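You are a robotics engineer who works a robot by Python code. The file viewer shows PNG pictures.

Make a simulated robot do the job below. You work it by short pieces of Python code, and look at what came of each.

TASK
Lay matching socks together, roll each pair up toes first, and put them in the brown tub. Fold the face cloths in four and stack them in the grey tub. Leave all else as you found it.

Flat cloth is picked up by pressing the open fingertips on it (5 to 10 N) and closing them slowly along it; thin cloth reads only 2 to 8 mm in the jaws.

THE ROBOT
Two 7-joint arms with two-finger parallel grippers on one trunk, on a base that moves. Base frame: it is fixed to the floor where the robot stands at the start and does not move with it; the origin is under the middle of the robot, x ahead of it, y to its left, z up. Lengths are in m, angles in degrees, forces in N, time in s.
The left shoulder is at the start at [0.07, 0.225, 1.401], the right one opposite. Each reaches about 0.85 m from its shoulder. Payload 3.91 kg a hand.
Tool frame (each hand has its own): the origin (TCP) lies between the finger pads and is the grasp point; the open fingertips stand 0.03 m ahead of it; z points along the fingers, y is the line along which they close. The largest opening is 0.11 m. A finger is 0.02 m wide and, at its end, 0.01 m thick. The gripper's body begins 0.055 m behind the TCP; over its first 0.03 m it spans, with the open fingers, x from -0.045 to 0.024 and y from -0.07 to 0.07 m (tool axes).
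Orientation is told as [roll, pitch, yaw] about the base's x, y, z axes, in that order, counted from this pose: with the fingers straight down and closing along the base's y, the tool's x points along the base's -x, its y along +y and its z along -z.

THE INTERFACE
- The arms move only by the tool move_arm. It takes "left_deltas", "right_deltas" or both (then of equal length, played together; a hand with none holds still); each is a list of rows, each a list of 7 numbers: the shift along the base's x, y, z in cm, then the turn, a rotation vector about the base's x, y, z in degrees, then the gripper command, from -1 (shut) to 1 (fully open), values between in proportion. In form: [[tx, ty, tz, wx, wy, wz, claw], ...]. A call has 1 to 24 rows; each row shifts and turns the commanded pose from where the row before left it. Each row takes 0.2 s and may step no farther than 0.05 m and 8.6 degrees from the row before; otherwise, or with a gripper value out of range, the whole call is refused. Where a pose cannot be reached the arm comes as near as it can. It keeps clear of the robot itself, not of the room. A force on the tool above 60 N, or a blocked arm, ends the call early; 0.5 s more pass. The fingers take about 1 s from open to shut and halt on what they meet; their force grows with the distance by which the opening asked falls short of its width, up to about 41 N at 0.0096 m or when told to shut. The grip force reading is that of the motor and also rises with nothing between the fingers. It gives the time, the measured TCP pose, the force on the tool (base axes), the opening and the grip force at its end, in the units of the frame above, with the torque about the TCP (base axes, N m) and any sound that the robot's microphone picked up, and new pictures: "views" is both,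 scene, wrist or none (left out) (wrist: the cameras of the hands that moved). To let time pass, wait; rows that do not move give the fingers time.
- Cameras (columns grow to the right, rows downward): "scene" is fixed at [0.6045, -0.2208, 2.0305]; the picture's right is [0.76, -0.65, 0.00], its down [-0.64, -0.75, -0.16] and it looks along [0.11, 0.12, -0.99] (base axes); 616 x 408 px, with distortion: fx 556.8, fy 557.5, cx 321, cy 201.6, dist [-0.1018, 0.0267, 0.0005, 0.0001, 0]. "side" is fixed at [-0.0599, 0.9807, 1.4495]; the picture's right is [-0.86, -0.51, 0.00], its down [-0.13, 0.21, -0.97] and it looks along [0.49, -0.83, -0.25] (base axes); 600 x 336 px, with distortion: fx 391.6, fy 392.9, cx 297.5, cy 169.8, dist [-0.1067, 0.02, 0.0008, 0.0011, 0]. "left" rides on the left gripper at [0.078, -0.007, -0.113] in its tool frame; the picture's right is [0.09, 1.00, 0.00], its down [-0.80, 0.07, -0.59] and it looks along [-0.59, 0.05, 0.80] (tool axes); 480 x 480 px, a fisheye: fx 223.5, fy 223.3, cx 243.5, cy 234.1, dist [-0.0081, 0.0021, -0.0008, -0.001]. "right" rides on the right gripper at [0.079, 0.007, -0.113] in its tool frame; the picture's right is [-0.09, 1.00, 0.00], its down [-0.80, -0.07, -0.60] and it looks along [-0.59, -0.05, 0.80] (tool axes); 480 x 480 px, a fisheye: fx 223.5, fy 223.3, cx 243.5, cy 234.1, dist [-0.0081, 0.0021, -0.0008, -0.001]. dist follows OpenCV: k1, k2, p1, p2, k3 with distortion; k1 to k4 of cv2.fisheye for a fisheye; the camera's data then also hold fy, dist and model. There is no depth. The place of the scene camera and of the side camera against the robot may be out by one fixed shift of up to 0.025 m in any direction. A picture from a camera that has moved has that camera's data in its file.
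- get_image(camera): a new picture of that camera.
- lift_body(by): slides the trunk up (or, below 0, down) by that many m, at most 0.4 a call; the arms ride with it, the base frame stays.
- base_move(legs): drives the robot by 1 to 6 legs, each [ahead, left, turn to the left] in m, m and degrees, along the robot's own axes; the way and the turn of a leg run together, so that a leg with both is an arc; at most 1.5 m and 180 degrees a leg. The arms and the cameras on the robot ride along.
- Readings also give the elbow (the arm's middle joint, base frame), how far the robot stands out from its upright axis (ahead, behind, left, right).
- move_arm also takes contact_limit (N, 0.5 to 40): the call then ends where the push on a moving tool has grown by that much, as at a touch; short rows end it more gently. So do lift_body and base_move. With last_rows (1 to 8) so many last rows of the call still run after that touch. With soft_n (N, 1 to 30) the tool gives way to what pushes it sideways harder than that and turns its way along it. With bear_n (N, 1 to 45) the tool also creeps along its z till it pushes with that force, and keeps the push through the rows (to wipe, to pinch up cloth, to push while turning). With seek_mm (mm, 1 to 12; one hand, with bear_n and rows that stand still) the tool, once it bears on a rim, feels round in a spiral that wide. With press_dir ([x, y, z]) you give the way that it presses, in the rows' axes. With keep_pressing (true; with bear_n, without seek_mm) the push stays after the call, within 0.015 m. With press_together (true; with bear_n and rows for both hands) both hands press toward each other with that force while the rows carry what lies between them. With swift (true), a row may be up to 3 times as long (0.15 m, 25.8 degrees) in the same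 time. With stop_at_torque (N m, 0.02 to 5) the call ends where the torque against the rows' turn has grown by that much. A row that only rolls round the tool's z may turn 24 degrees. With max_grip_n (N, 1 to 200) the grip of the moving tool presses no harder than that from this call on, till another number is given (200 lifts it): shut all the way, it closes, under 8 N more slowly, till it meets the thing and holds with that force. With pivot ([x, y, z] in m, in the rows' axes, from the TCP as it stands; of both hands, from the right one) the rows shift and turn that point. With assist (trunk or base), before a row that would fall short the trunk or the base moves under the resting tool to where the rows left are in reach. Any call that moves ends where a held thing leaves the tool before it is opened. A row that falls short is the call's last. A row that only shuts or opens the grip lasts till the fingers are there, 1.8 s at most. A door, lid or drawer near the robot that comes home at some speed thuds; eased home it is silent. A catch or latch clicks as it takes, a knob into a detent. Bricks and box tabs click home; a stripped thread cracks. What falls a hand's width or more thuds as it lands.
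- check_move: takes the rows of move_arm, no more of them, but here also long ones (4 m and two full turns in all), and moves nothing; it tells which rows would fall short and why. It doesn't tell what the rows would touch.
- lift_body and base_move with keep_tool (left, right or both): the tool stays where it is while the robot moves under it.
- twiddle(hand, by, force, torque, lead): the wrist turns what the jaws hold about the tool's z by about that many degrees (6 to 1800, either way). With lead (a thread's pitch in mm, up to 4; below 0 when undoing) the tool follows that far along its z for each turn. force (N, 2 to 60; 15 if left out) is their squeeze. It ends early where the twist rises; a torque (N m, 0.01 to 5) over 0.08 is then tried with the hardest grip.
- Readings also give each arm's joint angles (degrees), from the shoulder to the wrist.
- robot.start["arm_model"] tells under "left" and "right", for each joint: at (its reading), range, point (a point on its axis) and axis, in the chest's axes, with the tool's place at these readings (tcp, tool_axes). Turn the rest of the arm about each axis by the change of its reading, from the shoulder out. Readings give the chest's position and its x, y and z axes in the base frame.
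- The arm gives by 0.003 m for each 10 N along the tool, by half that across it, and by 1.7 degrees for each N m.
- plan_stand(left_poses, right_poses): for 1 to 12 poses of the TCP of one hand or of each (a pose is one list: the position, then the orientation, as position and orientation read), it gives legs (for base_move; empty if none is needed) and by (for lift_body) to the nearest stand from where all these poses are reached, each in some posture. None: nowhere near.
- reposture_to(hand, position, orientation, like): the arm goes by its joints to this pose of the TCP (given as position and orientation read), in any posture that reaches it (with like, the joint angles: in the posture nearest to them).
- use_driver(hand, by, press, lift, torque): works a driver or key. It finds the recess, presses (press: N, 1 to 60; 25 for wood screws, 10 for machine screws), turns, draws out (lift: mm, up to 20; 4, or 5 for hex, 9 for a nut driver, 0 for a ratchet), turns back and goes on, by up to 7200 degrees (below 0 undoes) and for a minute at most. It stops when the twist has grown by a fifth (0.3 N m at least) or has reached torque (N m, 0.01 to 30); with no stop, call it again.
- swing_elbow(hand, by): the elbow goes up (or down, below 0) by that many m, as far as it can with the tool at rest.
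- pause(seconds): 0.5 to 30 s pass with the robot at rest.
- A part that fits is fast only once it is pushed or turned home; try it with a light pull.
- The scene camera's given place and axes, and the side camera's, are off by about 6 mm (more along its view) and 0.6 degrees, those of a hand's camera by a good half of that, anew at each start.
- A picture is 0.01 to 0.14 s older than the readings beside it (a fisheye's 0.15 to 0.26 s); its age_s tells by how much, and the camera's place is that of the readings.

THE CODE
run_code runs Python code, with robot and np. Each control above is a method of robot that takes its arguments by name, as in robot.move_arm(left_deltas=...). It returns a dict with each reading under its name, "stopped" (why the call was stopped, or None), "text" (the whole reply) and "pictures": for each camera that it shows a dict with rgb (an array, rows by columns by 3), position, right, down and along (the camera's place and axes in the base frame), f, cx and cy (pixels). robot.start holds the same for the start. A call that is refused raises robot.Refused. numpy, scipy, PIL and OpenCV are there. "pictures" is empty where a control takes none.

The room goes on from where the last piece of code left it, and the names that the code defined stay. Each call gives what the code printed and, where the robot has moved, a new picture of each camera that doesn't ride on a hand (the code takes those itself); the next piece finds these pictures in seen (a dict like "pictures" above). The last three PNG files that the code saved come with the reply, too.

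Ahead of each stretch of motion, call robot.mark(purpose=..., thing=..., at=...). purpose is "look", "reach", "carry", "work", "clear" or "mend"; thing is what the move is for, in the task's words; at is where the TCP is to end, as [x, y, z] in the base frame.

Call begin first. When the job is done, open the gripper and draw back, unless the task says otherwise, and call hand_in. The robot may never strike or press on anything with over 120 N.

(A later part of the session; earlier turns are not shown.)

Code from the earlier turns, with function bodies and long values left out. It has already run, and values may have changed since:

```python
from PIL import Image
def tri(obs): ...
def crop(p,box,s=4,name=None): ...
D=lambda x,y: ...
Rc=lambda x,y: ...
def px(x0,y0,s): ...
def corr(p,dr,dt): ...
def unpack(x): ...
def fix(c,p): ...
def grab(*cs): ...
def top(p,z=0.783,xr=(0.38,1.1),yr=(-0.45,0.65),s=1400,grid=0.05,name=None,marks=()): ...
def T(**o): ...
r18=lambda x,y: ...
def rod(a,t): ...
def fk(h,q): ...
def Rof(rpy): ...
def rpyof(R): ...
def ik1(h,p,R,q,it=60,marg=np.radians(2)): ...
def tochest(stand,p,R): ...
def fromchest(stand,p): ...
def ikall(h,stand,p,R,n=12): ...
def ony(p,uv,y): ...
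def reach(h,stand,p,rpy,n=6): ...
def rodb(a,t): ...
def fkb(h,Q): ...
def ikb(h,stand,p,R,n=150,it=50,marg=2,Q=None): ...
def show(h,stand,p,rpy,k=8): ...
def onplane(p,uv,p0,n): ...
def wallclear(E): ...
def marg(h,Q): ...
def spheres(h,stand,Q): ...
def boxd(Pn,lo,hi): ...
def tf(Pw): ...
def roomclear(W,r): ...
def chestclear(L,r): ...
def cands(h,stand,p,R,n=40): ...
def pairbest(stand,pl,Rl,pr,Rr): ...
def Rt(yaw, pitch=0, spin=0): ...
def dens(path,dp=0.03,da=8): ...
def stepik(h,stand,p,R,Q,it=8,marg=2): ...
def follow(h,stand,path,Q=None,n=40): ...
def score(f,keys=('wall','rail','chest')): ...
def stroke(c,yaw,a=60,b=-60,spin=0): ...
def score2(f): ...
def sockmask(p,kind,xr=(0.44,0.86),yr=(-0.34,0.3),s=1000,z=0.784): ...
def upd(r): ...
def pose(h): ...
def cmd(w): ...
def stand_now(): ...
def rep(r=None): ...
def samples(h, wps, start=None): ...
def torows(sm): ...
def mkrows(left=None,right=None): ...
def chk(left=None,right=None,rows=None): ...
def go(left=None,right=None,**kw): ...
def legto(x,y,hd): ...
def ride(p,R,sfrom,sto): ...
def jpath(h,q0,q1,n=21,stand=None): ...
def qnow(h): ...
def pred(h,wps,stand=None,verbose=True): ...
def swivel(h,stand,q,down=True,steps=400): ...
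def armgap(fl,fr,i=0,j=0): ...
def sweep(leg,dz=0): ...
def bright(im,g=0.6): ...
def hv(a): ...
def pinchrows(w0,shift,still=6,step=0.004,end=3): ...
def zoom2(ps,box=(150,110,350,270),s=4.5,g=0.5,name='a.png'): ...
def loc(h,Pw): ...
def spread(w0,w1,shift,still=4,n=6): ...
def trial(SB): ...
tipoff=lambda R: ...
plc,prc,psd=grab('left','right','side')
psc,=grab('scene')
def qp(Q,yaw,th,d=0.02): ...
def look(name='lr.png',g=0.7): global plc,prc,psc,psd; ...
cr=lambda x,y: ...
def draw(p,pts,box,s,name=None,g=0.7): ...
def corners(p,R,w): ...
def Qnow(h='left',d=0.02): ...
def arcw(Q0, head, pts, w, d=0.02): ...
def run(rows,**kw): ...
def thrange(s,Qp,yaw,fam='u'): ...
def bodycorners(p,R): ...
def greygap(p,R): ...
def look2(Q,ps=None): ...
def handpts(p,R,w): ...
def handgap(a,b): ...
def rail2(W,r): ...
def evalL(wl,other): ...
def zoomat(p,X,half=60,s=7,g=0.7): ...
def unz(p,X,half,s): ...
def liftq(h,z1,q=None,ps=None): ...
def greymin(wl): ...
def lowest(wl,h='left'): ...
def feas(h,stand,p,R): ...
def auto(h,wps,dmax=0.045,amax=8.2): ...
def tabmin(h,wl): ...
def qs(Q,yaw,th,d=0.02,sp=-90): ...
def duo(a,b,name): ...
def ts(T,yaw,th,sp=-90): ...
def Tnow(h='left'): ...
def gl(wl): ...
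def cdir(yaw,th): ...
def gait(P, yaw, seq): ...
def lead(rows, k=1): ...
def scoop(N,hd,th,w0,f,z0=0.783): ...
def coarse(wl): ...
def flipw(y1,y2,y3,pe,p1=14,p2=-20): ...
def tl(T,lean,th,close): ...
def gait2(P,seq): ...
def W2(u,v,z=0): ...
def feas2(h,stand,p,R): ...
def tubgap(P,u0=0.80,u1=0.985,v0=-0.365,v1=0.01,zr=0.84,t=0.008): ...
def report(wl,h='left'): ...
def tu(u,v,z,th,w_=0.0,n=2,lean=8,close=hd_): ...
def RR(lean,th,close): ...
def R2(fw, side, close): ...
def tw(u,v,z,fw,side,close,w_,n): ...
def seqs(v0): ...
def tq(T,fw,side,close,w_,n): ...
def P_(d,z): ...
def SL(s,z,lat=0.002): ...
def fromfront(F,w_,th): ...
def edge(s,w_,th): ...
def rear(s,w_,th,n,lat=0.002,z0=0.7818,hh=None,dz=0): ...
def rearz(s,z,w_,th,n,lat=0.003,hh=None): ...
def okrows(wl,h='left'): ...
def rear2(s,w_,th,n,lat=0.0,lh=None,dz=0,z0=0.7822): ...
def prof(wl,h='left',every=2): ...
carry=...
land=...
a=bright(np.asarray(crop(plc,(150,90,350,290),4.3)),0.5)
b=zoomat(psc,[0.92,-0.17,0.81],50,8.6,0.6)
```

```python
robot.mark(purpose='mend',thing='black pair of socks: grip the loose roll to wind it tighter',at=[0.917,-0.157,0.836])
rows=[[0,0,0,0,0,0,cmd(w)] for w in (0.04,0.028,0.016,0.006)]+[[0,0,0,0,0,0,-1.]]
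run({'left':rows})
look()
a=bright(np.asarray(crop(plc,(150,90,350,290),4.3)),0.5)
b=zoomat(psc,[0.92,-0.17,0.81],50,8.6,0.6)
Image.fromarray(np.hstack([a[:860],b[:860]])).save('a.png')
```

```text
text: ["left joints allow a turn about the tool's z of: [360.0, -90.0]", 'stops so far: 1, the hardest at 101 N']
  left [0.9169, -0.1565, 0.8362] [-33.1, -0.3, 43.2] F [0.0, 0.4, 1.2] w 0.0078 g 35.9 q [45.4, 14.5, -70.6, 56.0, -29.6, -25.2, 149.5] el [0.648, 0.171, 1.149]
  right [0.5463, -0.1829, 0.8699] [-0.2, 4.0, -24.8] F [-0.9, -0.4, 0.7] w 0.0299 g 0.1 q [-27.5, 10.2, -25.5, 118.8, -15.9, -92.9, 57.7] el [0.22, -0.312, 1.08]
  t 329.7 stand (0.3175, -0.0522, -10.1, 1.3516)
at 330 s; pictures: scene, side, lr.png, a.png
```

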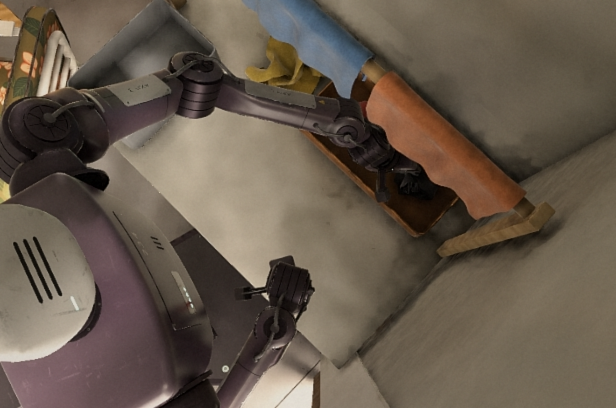

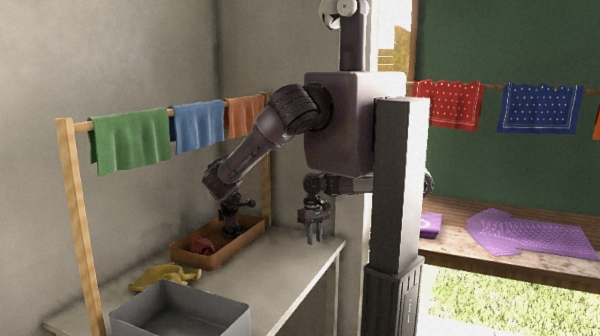

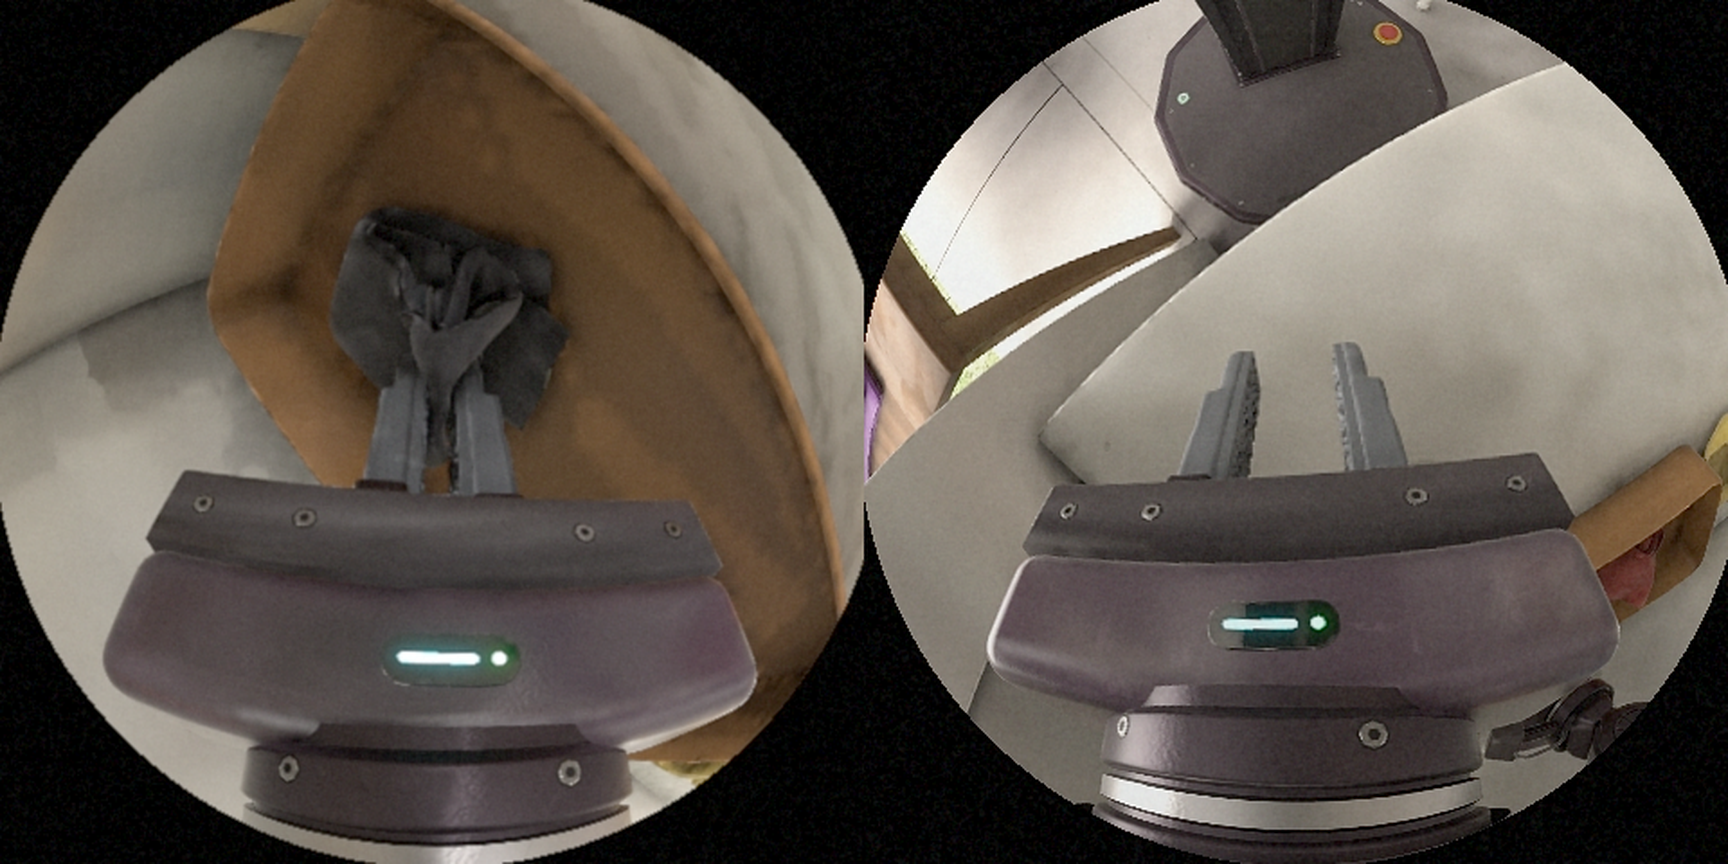

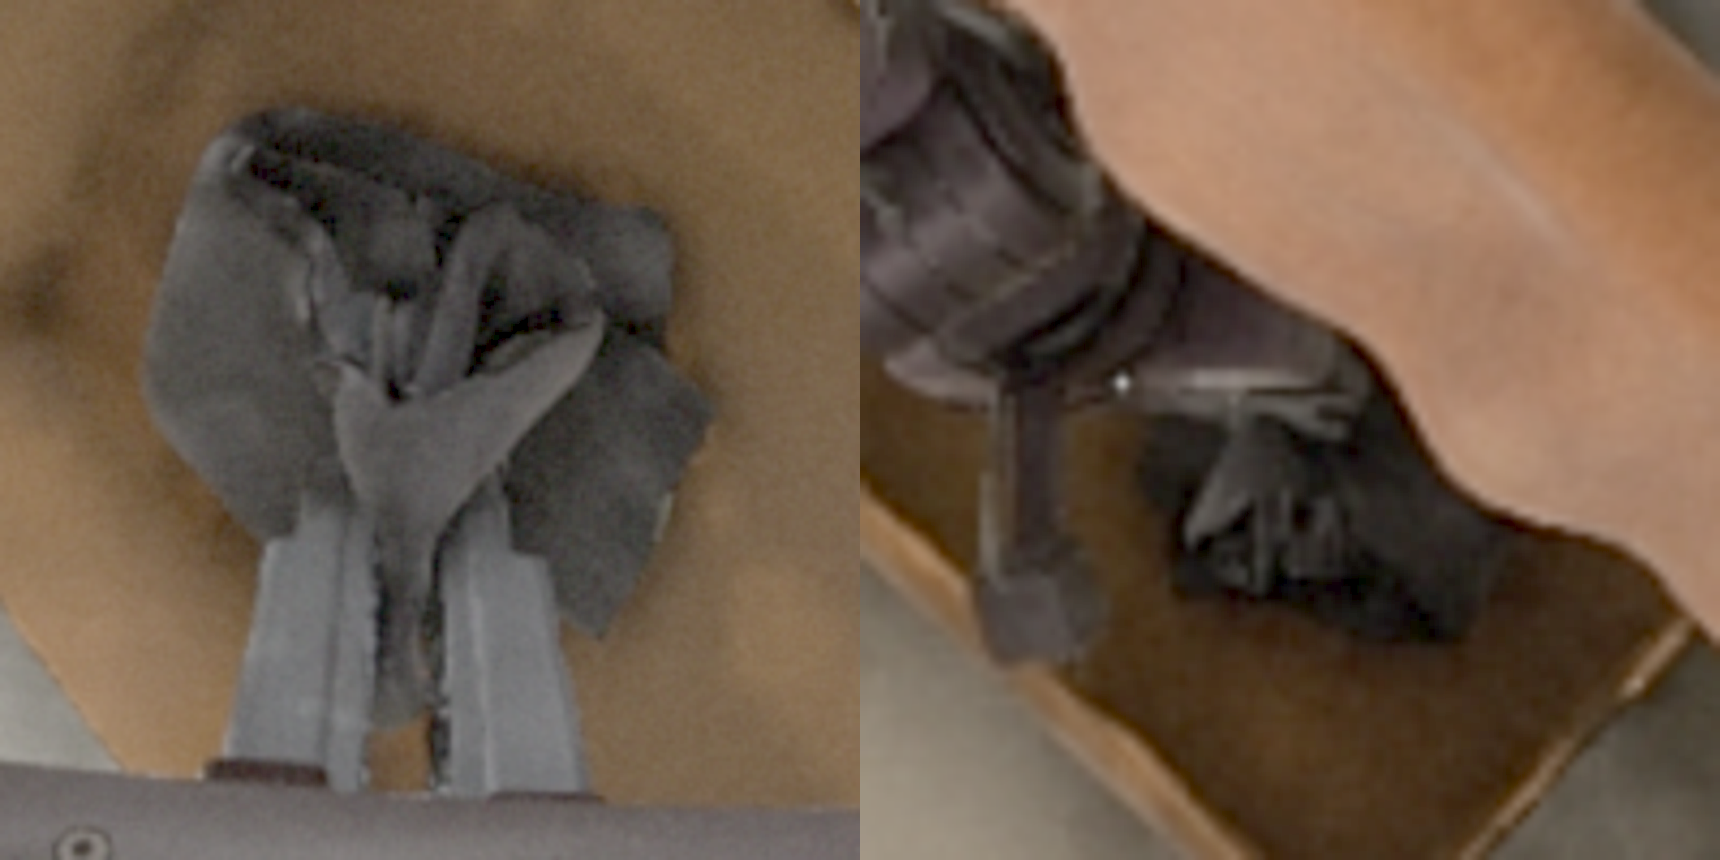

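```python
def TR(T,R): return (np.array(T)-0.03*R[:,2],R)
wl=[(*tl([0.925,-0.168,0.85],138,-35,122),0,2),
    (*TR([0.918,-0.15,0.885],land[1][1]@np.eye(3)),0,1),
    (*TR([0.912,-0.125,0.93],land[0][1]),0,1),
    (*TR([0.90,-0.108,0.978],carry[3][1]),0,1),
    (*TR([0.80,-0.07,0.988],carry[2][1]),0,2),
    (*TR([0.72,-0.035,0.975],carry[1][1]),0,2),
    (*tl([0.70,-0.005,0.955],45,-18,28),0,3)]
wl=auto('left',wl)
print([w[3] for w in wl]); r_,f_=report(wl); prof(wl,every=3)
```

```text
[2, 5, 2, 2, 3, 3, 6]
pred left err 0.0000 [ 72.  47. -90. 109. -73.   0.  98.] el [0.67 0.32 1.28] {'wall': 0.157, 'rail': -0.021, 'postL': 0.135, 'back': 0.134, 'grey': 0.241, 'brown': -0.014, 'chest': 0.097}
 grey 0.268 tub 0.015 rail -0.013 hand 0.108 low 0.804 rows 23
check: every row is in reach
pred left err 0.0000 [ 72.  47. -90. 109. -73.   0.  98.] el [0.67 0.32 1.28] {'wall': 0.157, 'rail': -0.021, 'postL': 0.135, 'back': 0.134, 'grey': 0.241, 'brown': -0.014, 'chest': 0.097}
0 [ 0.928 -0.168  0.811] [ 46.  13. -71.  54. -30. -25. 149.] rail 0.069 (4) tub 0.015 [0.65 0.17 1.15]
3 [ 0.924 -0.164  0.857] [ 51.  22. -80.  71. -29. -31. 137.] rail 0.040 (4) tub 0.048 [0.66 0.21 1.18]
6 [ 0.919 -0.154  0.878] [ 57.  31. -88.  86. -23. -35. 123.] rail 0.024 (5) tub 0.074 [0.67 0.25 1.21]
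9 [ 0.912 -0.125  0.93 ] [ 60.  43. -90. 103. -16. -41. 118.] rail 0.018 (6) tub 0.113 [0.66 0.31 1.23]
12 [ 0.867 -0.095  0.981] [ 59.  50. -89. 117. -24. -46. 124.] rail 0.044 (6) tub 0.136 [0.64 0.34 1.24]
15 [ 0.773 -0.059  0.983] [ 59.  55. -88. 125. -38. -43. 129.] rail 0.063 (6) tub 0.141 [0.63 0.36 1.26]
18 [ 0.717 -0.031  0.971] [ 62.  58. -88. 129. -52. -33. 129.] rail 0.067 (6) tub 0.152 [0.62 0.37 1.27]
21 [ 0.706 -0.016  0.961] [ 67.  55. -88. 120. -62. -14. 115.] rail 0.026 (6) tub 0.147 [0.64 0.36 1.28]
23 [ 0.7   -0.005  0.955] [ 72.  47. -90. 109. -73.   0.  98.] rail -0.013 (6) tub 0.144 [0.67 0.32 1.28]
at 330 s; pictures: scene, side
```

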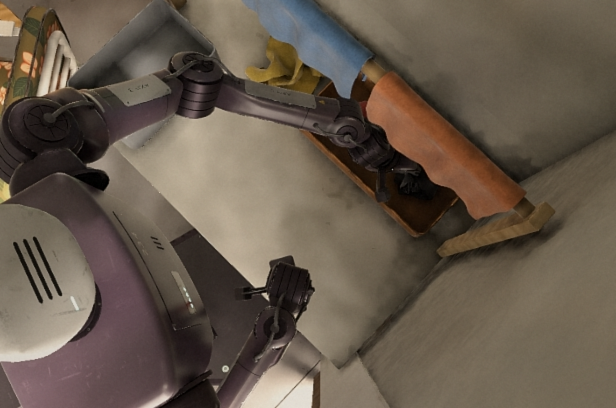

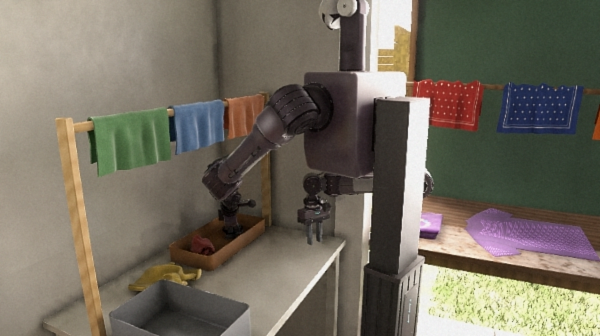

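```python
wl=[(*tl([0.925,-0.168,0.85],138,-35,122),0,2),
    (*TR([0.918,-0.15,0.885],land[1][1]),0,1),
    (*TR([0.912,-0.125,0.93],land[0][1]),0,1),
    (*TR([0.90,-0.108,0.978],carry[3][1]),0,1),
    (*TR([0.80,-0.07,0.988],carry[2][1]),0,2),
    (*TR([0.715,-0.03,0.975],carry[1][1]),0,2),
    (*tl([0.68,0.005,0.95],45,-15,28),0,3)]
wl=auto('left',wl); r_,f_=report(wl); assert 'every row' in r_['text']
robot.mark(purpose='mend',thing='black pair of socks: lift the loose roll to the table to wind it tighter',at=wl[-1][0].round(3).tolist())
go(left=wl); look()
Tn=Tnow(); print(Tn)
a=zoomat(psd,Tn-[0,0,0.06],45,9.5,0.55); b=zoomat(psc,Tn-[0,0,0.06],50,8.6,0.6)
Image.fromarray(np.hstack([a[:850],b[:850]])).save('a.png')
```

```text
pred left err 0.0000 [ 71.  49. -91. 115. -74.  -5. 102.] el [0.66 0.33 1.28] {'wall': 0.157, 'rail': 0.003, 'postL': 0.135, 'back': 0.134, 'grey': 0.241, 'brown': -0.014, 'chest': 0.097}
 grey 0.262 tub 0.015 rail 0.011 hand 0.108 low 0.804 rows 23
check: every row is in reach
  text: ["left joints allow a turn about the tool's z of: [280.0, -70.0]", 'stops so far: 1, the hardest at 101 N']
  left [0.6866, 0.0111, 0.979] [-14.5, -4.6, -61.2] F [-0.9, -0.9, 0.9] w 0.0071 g 33.8 q [70.0, 50.2, -90.0, 116.0, -73.8, -5.1, 101.2] el [0.657, 0.333, 1.28]
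  right [0.5467, -0.1826, 0.8699] [-0.2, 4.0, -24.8] F [-0.8, -0.4, 1.2] w 0.0299 g 0.0 q [-27.4, 10.1, -25.4, 118.8, -15.9, -93.0, 57.6] el [0.221, -0.312, 1.08]
  t 335.2 stand (0.3176, -0.0522, -10.1, 1.3511)
[0.6811 0.0054 0.95  ]
at 337 s; pictures: scene, side, lr.png, a.png
```

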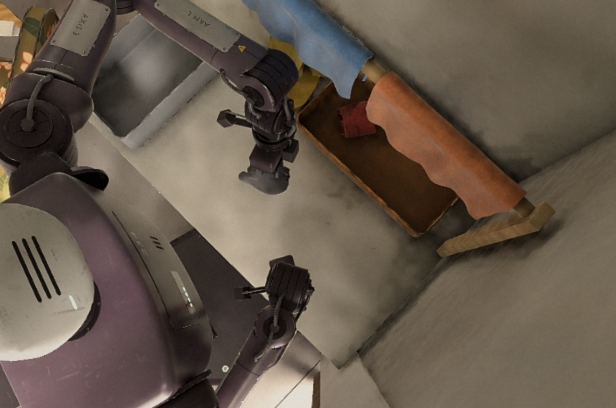

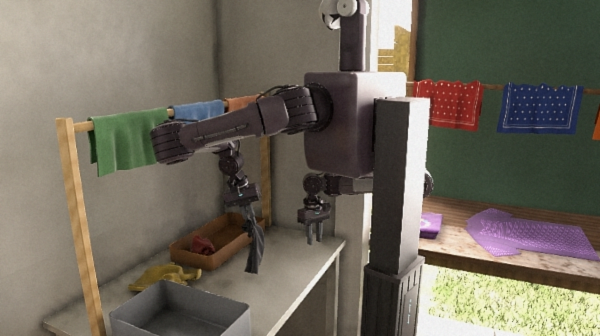

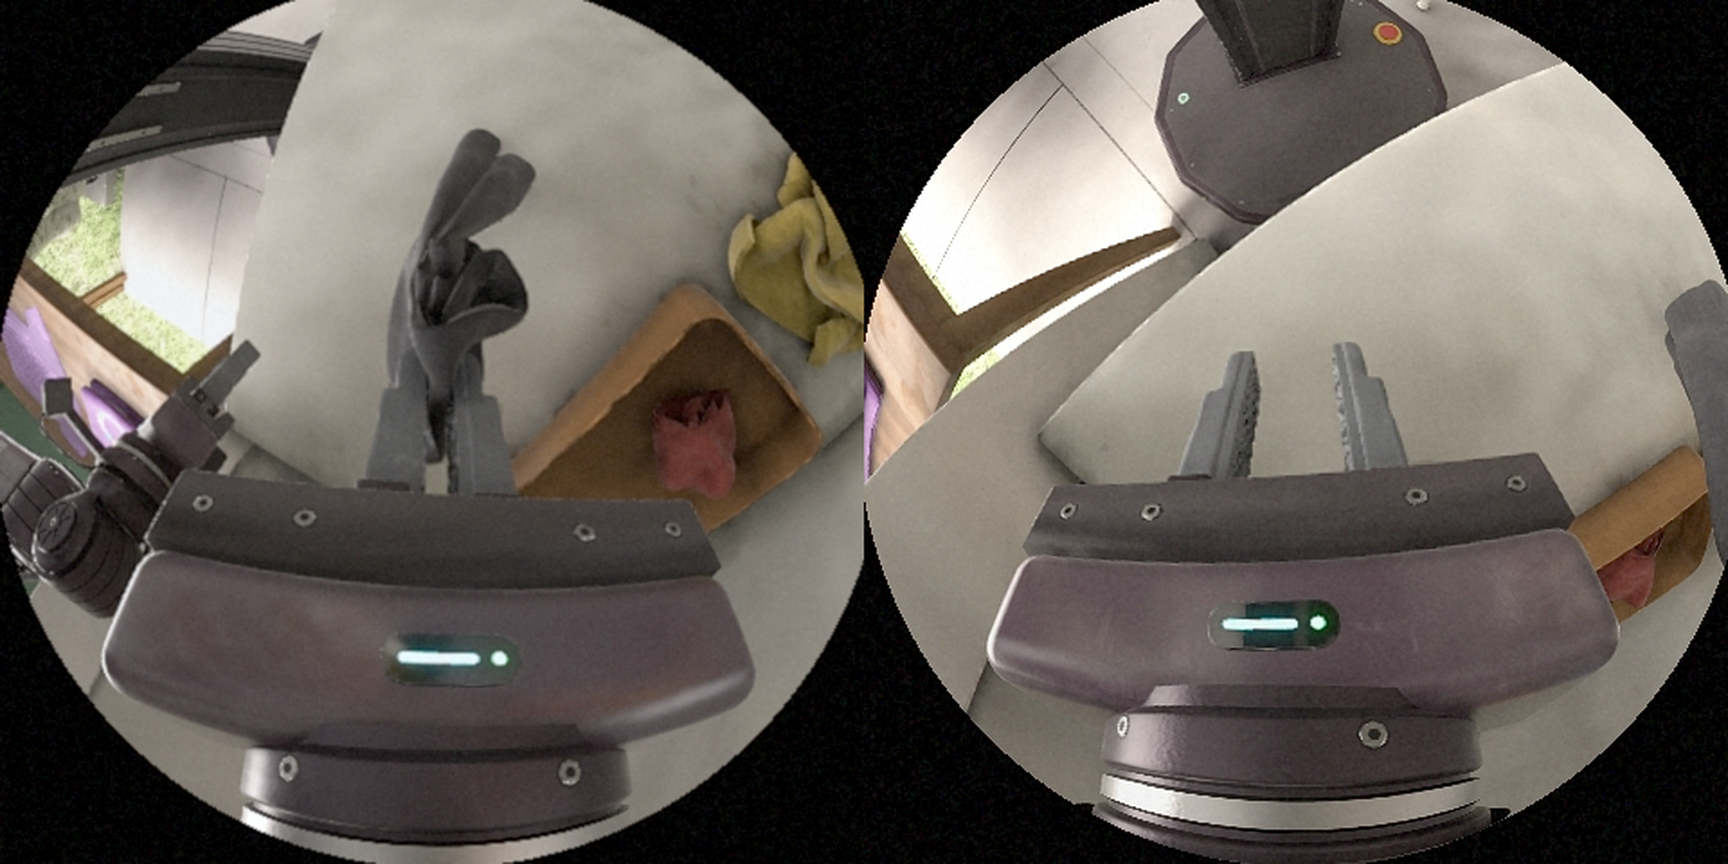

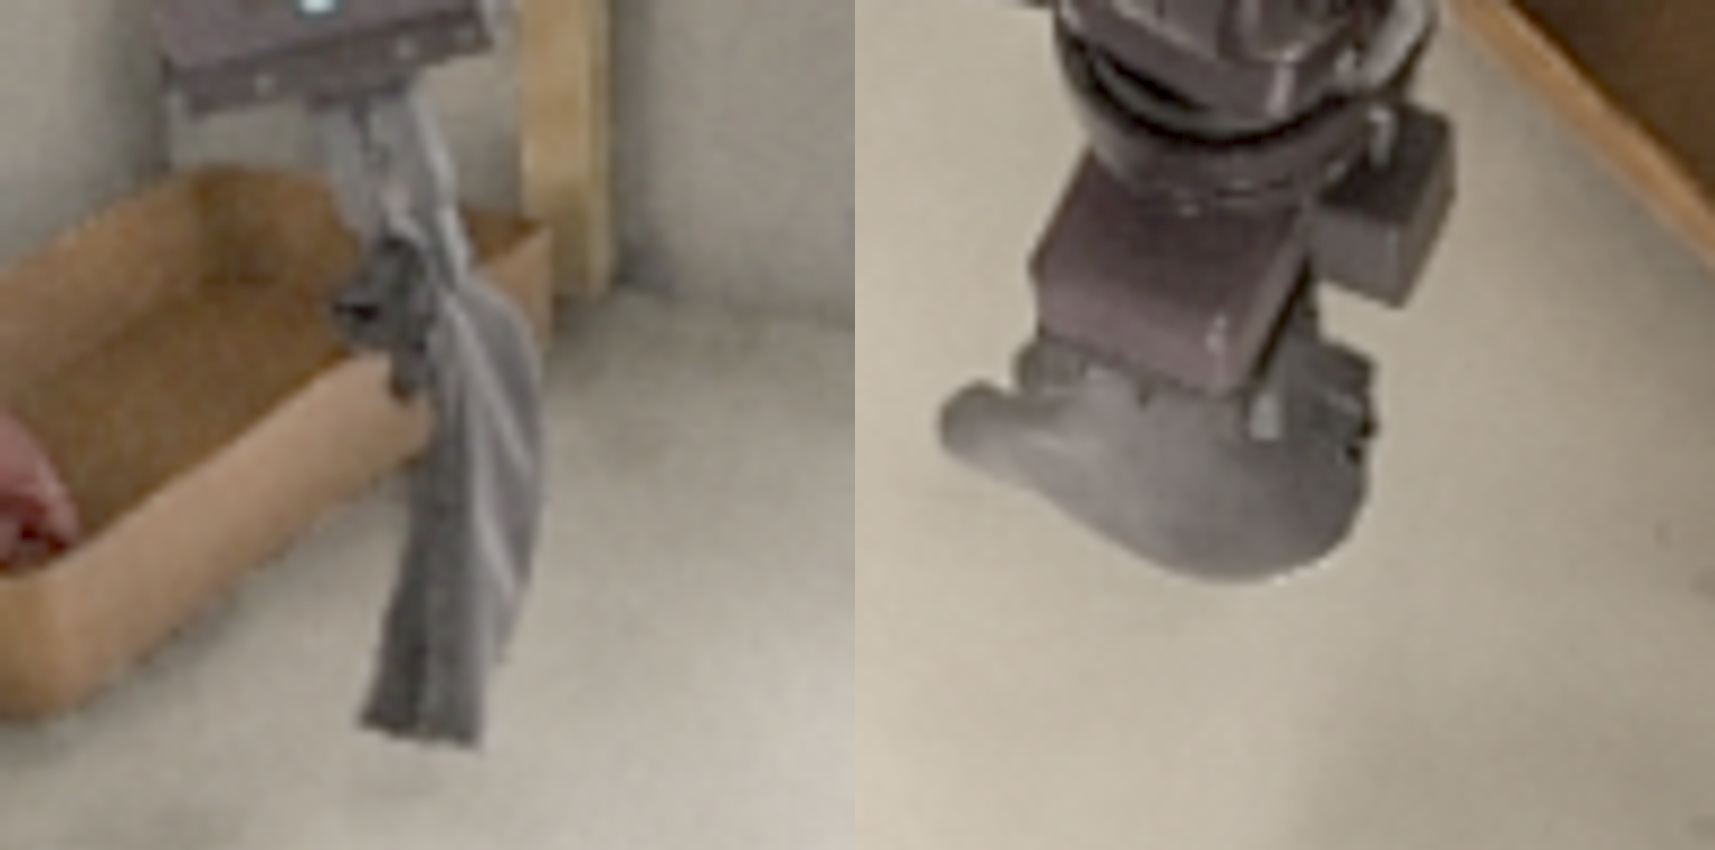

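```python
f=px(0,0,1.8); g=unz(psd,Tn-[0,0,0.06],45,9.5)
print(tri([(plc,f(482,130)),(psd,g(478,745))]))
print(tri([(plc,f(520,156)),(psd,g(365,720))]))
a=bright(np.asarray(crop(plc,(180,55,330,255),4.3)),0.5)
b=bright(np.asarray(crop(prc,(400,120,480,320),4.3)),0.5)
c=top(psc,z=0.87,xr=(0.58,0.78),yr=(-0.08,0.12),s=4300,grid=0.02)
Image.fromarray(np.hstack([a[:850],b[:850],c[:850,:780]])).save('a.png')
```

```text
(array([0.6181, 0.08  , 0.8187]), [array([-5.9,  0.7]), array([-2. ,  0.5])])
(array([0.6524, 0.0851, 0.8223]), [array([ 1., -0.]), array([ 0.3, -0.1])])
at 337 s; pictures: a.png
```

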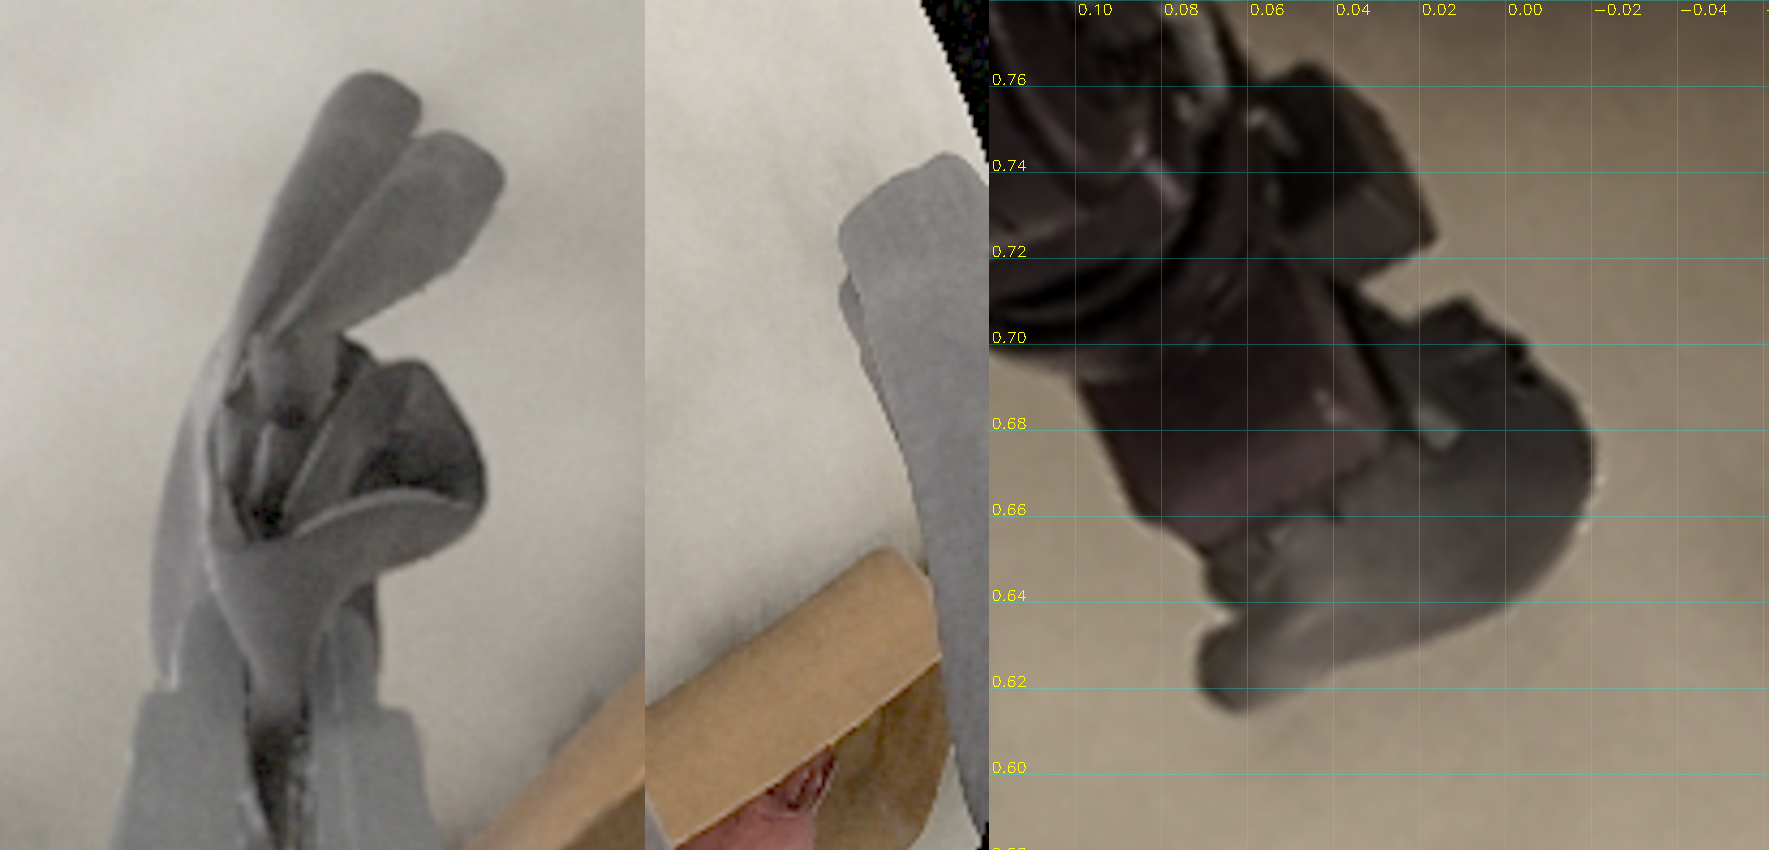

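```python
A=[(*tl([0.703,0.008,0.922],40,5,28),0,2),(*tl([0.668,0.02,0.893],35,2,28),0,3),(*tl([0.625,0.022,0.86],32,-5,29),0,3)]
Bw=[(*tl([0.603,0.011,0.833],32,-15,30),0,2),(*tl([0.61,0.015,0.818],32,-32,31),0,2),(*tl([0.619,0.02,0.81],32,-45,32),0,2)]
Cw=[(*tl([0.65,0.04,0.85],32,-40,32),0.018,2),(*tl([0.63,0.03,0.87],32,0,32),0.04,2),(*tl([0.59,0.003,0.83],32,38,32),0.05,2),(*tl([0.622,0.023,0.805],32,40,32),0.05,2)]
wl=auto('left',A+Bw); report(wl)
wl2=auto('left',A+Bw+Cw); prof(wl2,every=3)
```

```text
pred left err 0.0000 [  54.   40. -100.   79.  -62.   24.   77.] el [0.65 0.3  1.21] {'wall': 0.306, 'rail': 0.002, 'postL': 0.145, 'back': 0.234, 'grey': 0.148, 'brown': 0.04, 'chest': 0.148}
 grey 0.144 tub 0.035 rail 0.01 hand 0.067 low 0.802 rows 16
check: every row is in reach
pred left err 0.0312 [  68.  -14. -145.   95.  -82.  -36.  170.] el [0.67 0.03 1.23] {'wall': 0.221, 'rail': 0.002, 'postL': 0.145, 'back': 0.217, 'grey': 0.148, 'brown': 0.036, 'chest': 0.065}
0 [0.681 0.005 0.95 ] [ 70.  49. -90. 115. -74.  -5. 101.] rail 0.010 (6) tub 0.152 [0.66 0.33 1.28]
3 [0.703 0.008 0.922] [ 72.  36. -97. 112. -82. -24. 115.] rail 0.024 (2) tub 0.119 [0.69 0.27 1.27]
6 [0.668 0.02  0.893] [  67.   40. -100.  115.  -76.  -28.  112.] rail 0.036 (2) tub 0.130 [0.68 0.29 1.26]
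9 [0.625 0.022 0.86 ] [  61.   43. -101.  115.  -68.  -27.  106.] rail 0.053 (2) tub 0.132 [0.66 0.31 1.24]
12 [0.605 0.012 0.828] [  56.   45. -100.  106.  -59.  -10.   94.] rail 0.066 (2) tub 0.101 [0.64 0.32 1.22]
15 [0.614 0.017 0.814] [ 54.  43. -99.  88. -60.  14.  81.] rail 0.056 (4) tub 0.057 [0.64 0.31 1.21]
18 [0.65 0.04 0.85] [ 60.  46. -98.  87. -66.  21.  79.] rail 0.021 (4) tub 0.044 [0.65 0.32 1.24]
21 [0.638 0.034 0.86 ] [ 62.  49. -99. 110. -64. -11.  98.] rail 0.047 (5) tub 0.103 [0.65 0.34 1.25]
24 [0.622 0.025 0.861] [  62.   35. -105.  117.  -77.  -41.  125.] rail 0.041 (2) tub 0.147 [0.67 0.27 1.23]
27 [0.598 0.009 0.837] [  74.   -8. -137.  107.  -82.  -35.  170.] rail 0.049 (2) tub 0.173 [0.69 0.05 1.26]
30 [0.622 0.023 0.805] [  68.  -14. -145.   95.  -82.  -36.  170.] rail 0.072 (2) tub 0.149 [0.67 0.03 1.23]
at 337 s; pictures: scene, side
```

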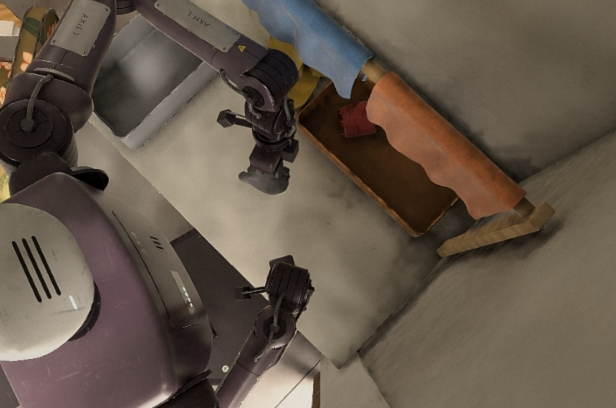

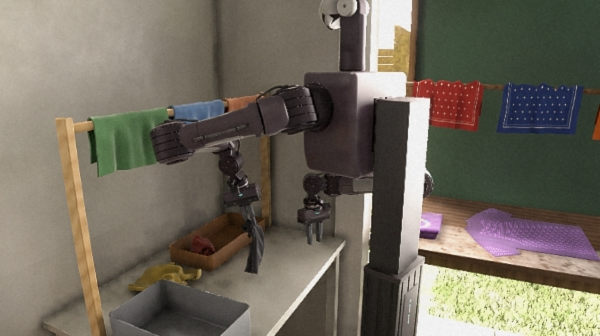

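```python
def trial(dx,dy,hd_,th):
    d=np.array([dx,dy,0])
    w=[(*tl(np.array([0.703,0.008,0.922]),40,5,28),0,1),(*tl(np.array([0.625,0.022,0.86])+d,hd_,-5,hd_),0,1),(*tl(np.array([0.619,0.02,0.81])+d,hd_,-45,hd_),0,1),
       (*tl(np.array([0.65,0.04,0.85])+d,hd_,-40,hd_),0.018,1),(*tl(np.array([0.63,0.03,0.87])+d,hd_,0,hd_),0.04,1),(*tl(np.array([0.59,0.003,0.83])+d,hd_,th,hd_),0.05,1),(*tl(np.array([0.622,0.023,0.805])+d,hd_,th,hd_),0.05,1)]
    r=robot.check_move(left_deltas=mkrows(left=w)['left']); f=pred('left',auto('left',w),verbose=False)
    print(dx,dy,hd_,th,r['text'][:150],'| err %.3f'%f['err'][0],np.degrees(f['Q'][-1][0]).round(),'rail %.3f'%min(rail2(W_,f['r']) for W_ in f['W']))
for dx,dy,hd_,th in [(0,0,32,38),(0,0,32,33),(0.025,0,32,38),(0.025,0,32,33),(0,0,20,38),(0.025,0,20,38),(0.02,0.04,30,36),(0.02,-0.04,30,36),(0.04,0,30,36)]: trial(dx,dy,hd_,th)
```

```text
0 0 32 38 left hand would fall short: row 6, 7 (row 6: joint 5, 7 at its end (1 is at the shoulder); short by 0.021 m and 10.0 degrees; another posture of the a | err 0.031 [  68.  -13. -144.   96.  -82.  -37.  170.] rail 0.010
0 0 32 33 left hand would fall short: row 6 (row 6: joint 5, 7 at its end (1 is at the shoulder); short by 0.012 m and 5.0 degrees; another posture of the arm r | err 0.019 [  70.  -10. -142.   99.  -81.  -39.  170.] rail 0.010
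0.025 0 32 38 left hand would fall short: row 6, 7 (row 6: the arm would meet the other arm; short by 0.018 m and 9.0 degrees; another posture of the arm reaches th | err 0.021 [  70.  -13. -145.   95.  -82.  -37.  170.] rail 0.009
0.025 0 32 33 left hand would fall short: row 6 (row 6: the arm would meet the other arm; short by 0.012 m and 5.0 degrees; another posture of the arm reaches the l | err 0.008 [  73.   -9. -143.   99.  -76.  -37.  165.] rail 0.009
0 0 20 38 left hand would fall short: row 6, 7 (row 6: joint 5, 7 at its end (1 is at the shoulder); short by 0.013 m and 6.0 degrees; another posture of the ar | err 0.022 [  69.  -11. -145.  103.  -82.  -46.  170.] rail 0.010
0.025 0 20 38 left hand would fall short: row 6 (row 6: joint 3, 5, 7 at its end (1 is at the shoulder); short by 0.005 m and 3.0 degrees; another posture of the ar | err 0.018 [  68.   -9. -145.   99.  -82.  -48.  162.] rail 0.000
0.02 0.04 30 36 left hand would fall short: row 6 (row 6: joint 5, 7 at its end (1 is at the shoulder); short by 0.01 m and 5.0 degrees; another posture of the arm re | err 0.018 [  69.   -4. -145.  102.  -81.  -45.  169.] rail 0.007
0.02 -0.04 30 36 left hand would fall short: row 6, 7 (row 6: the arm would meet the other arm; short by 0.028 m and 12.0 degrees; another posture of the arm reaches t | err 0.012 [  71.  -19. -145.   92.  -79.  -32.  168.] rail 0.010
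0.04 0 30 36 left hand would fall short: row 6 (row 6: the arm would meet the other arm; short by 0.013 m and 6.0 degrees; another posture of the arm reaches the l | err 0.008 [  73.  -10. -145.   96.  -77.  -38.  165.] rail 0.000
at 337 s; pictures: scene, side
```

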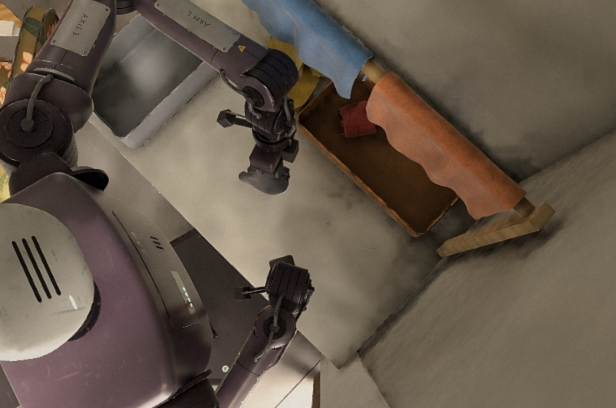

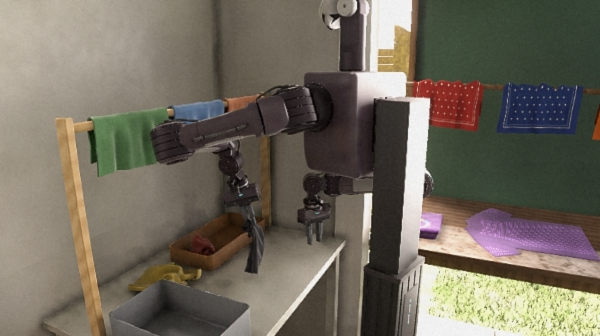

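```python
def trial(H,hd_,th):
    H=np.array([H[0],H[1],0]); h_=hv(hd_); z=lambda a:np.array([0,0,a])
    C=H+0.105*h_
    w=[(*tl(C+0.045*hv(hd_-90)+0.0*h_+z(0.922),40,8,hd_),0,1),(*tl(C-0.064*h_+z(0.86),hd_,-5,hd_),0,1),(*tl(H+0.033*h_+z(0.81),hd_,-45,hd_),0,1),
       (*tl(H+0.065*h_+z(0.845),hd_,-40,hd_),0.018,1),(*tl(H+0.04*h_+z(0.87),hd_,0,hd_),0.04,1),(*tl(H+0.018*h_+z(0.84),hd_,th,hd_),0.05,1),(*tl(H+0.038*h_+z(0.803),hd_,th,hd_),0.05,1)]
    r=robot.check_move(left_deltas=mkrows(left=w)['left']); f=pred('left',auto('left',w),verbose=False); sm=samples('left',auto('left',w))
    print(H[:2],hd_,th,r['text'][:120],'| err %.3f'%f['err'][0],np.degrees(f['Q'][-1][0]).round(),'rail %.3f'%min(rail2(W_,f['r']) for W_ in f['W']),'tub %.3f'%min(tubgap(handpts(*s)) for s in sm))
for H in [(0.60,0.04),(0.615,0.04),(0.615,0.07),(0.63,0.06)]:
    for hd_,th in [(28,30),(28,34),(18,34)]: trial(H,hd_,th)
```

```text
[0.6  0.04] 28 30 every row is in reach | err 0.000 [  73.   -1. -145.  106.  -72.  -45.  160.] rail 0.010 tub 0.024
[0.6  0.04] 28 34 left hand would fall short: row 6 (row 6: joint 5, 7 at its end (1 is at the shoulder); short by 0.004 m and 3.0 degrees | err 0.011 [  70.   -4. -145.  103.  -79.  -46.  166.] rail 0.010 tub 0.024
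[0.6  0.04] 18 34 every row is in reach | err 0.010 [  69.   -1. -145.  105.  -78.  -54.  156.] rail 0.006 tub 0.023
[0.615 0.04 ] 28 30 every row is in reach | err 0.000 [  73.    4. -142.  105.  -72.  -47.  154.] rail 0.007 tub 0.016
[0.615 0.04 ] 28 34 every row is in reach | err 0.005 [  71.   -3. -145.  103.  -76.  -46.  162.] rail 0.007 tub 0.016
[0.615 0.04 ] 18 34 every row is in reach | err 0.001 [  71.    1. -145.  105.  -74.  -54.  152.] rail 0.000 tub 0.015
[0.615 0.07 ] 28 30 every row is in reach | err 0.000 [  72.   11. -142.  108.  -70.  -52.  150.] rail 0.006 tub 0.017
[0.615 0.07 ] 28 34 every row is in reach | err 0.004 [  71.    4. -145.  105.  -76.  -51.  160.] rail 0.006 tub 0.017
[0.615 0.07 ] 18 34 every row is in reach | err 0.000 [  56.   30. -123.  108.  -67.  -75.  116.] rail -0.002 tub 0.012
[0.63 0.06] 28 30 every row is in reach | err 0.000 [  72.   13. -138.  106.  -70.  -52.  144.] rail -0.000 tub 0.002
[0.63 0.06] 28 34 every row is in reach | err 0.000 [  73.    3. -145.  104.  -73.  -49.  157.] rail -0.000 tub 0.002
[0.63 0.06] 18 34 every row is in reach | err 0.000 [  56.   31. -120.  107.  -64.  -74.  110.] rail -0.007 tub 0.002
at 337 s; pictures: scene, side
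```

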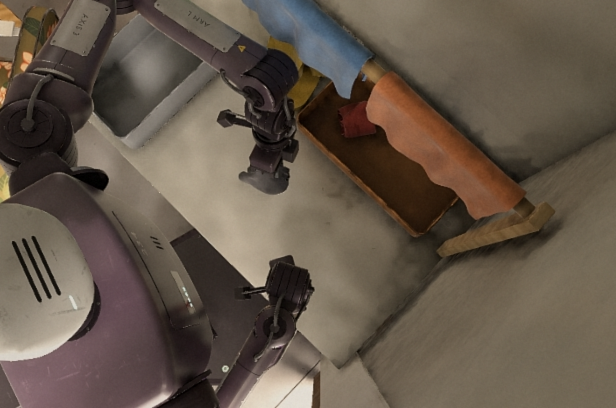

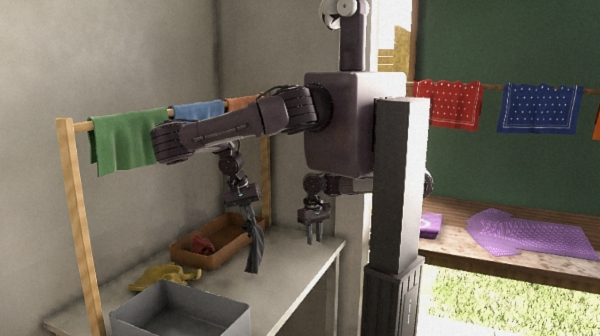

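```python
hd=22; h=hv(hd); l=hv(hd+90); H=np.array([0.605,0.055,0]); C=H+0.105*h; zz=lambda a:np.array([0,0,a])
A=[(*tl([0.715,0.037,0.925],30,8,hd),0,3),(*tl(C-0.02*h-0.035*l+zz(0.895),hd,4,hd),0,3),(*tl(C-0.064*h-0.012*l+zz(0.86),hd,-4,hd),0,3)]
wl=auto('left',A); r_,f_=report(wl); assert 'every row' in r_['text']
robot.mark(purpose='work',thing='black pair of socks: lay the tail flat to roll the core onto it',at=wl[-1][0].round(3).tolist())
go(left=wl); look()
Tn=Tnow(); print(Tn)
a=zoomat(psd,Tn-[0,0,0.04],40,10.7,0.55); b=bright(np.asarray(crop(plc,(160,60,360,260),4.3)),0.5)
Image.fromarray(np.hstack([a[:850],b[:850]])).save('a.png')
```

```text
pred left err 0.0000 [  63.   49. -102.  115.  -67.  -25.   93.] el [0.65 0.34 1.25] {'wall': 0.33, 'rail': 0.002, 'postL': 0.145, 'back': 0.277, 'grey': 0.187, 'brown': 0.118, 'chest': 0.166}
 grey 0.183 tub 0.103 rail 0.01 hand 0.111 low 0.859 rows 9
check: every row is in reach
  text: ["left joints allow a turn about the tool's z of: [280.0, -80.0]", 'stops so far: 1, the hardest at 101 N']
  left [0.6487, 0.0594, 0.8891] [-3.6, 0.1, -68.1] F [0.1, -1.0, 2.3] w 0.0071 g 32.6 q [72.3, 48.0, -113.1, 116.5, -61.1, -22.7, 96.1] el [0.663, 0.325, 1.278]
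  right [0.5461, -0.182, 0.8701] [-0.2, 4.0, -24.8] F [-0.9, 0.1, 0.9] w 0.0299 g 0.1 q [-27.4, 10.0, -25.4, 118.9, -15.9, -93.1, 57.5] el [0.22, -0.311, 1.079]
  t 338.9 stand (0.3175, -0.0522, -10.1, 1.3506)
[0.6469 0.0587 0.8592]
at 339 s; pictures: scene, side, lr.png, a.png
```

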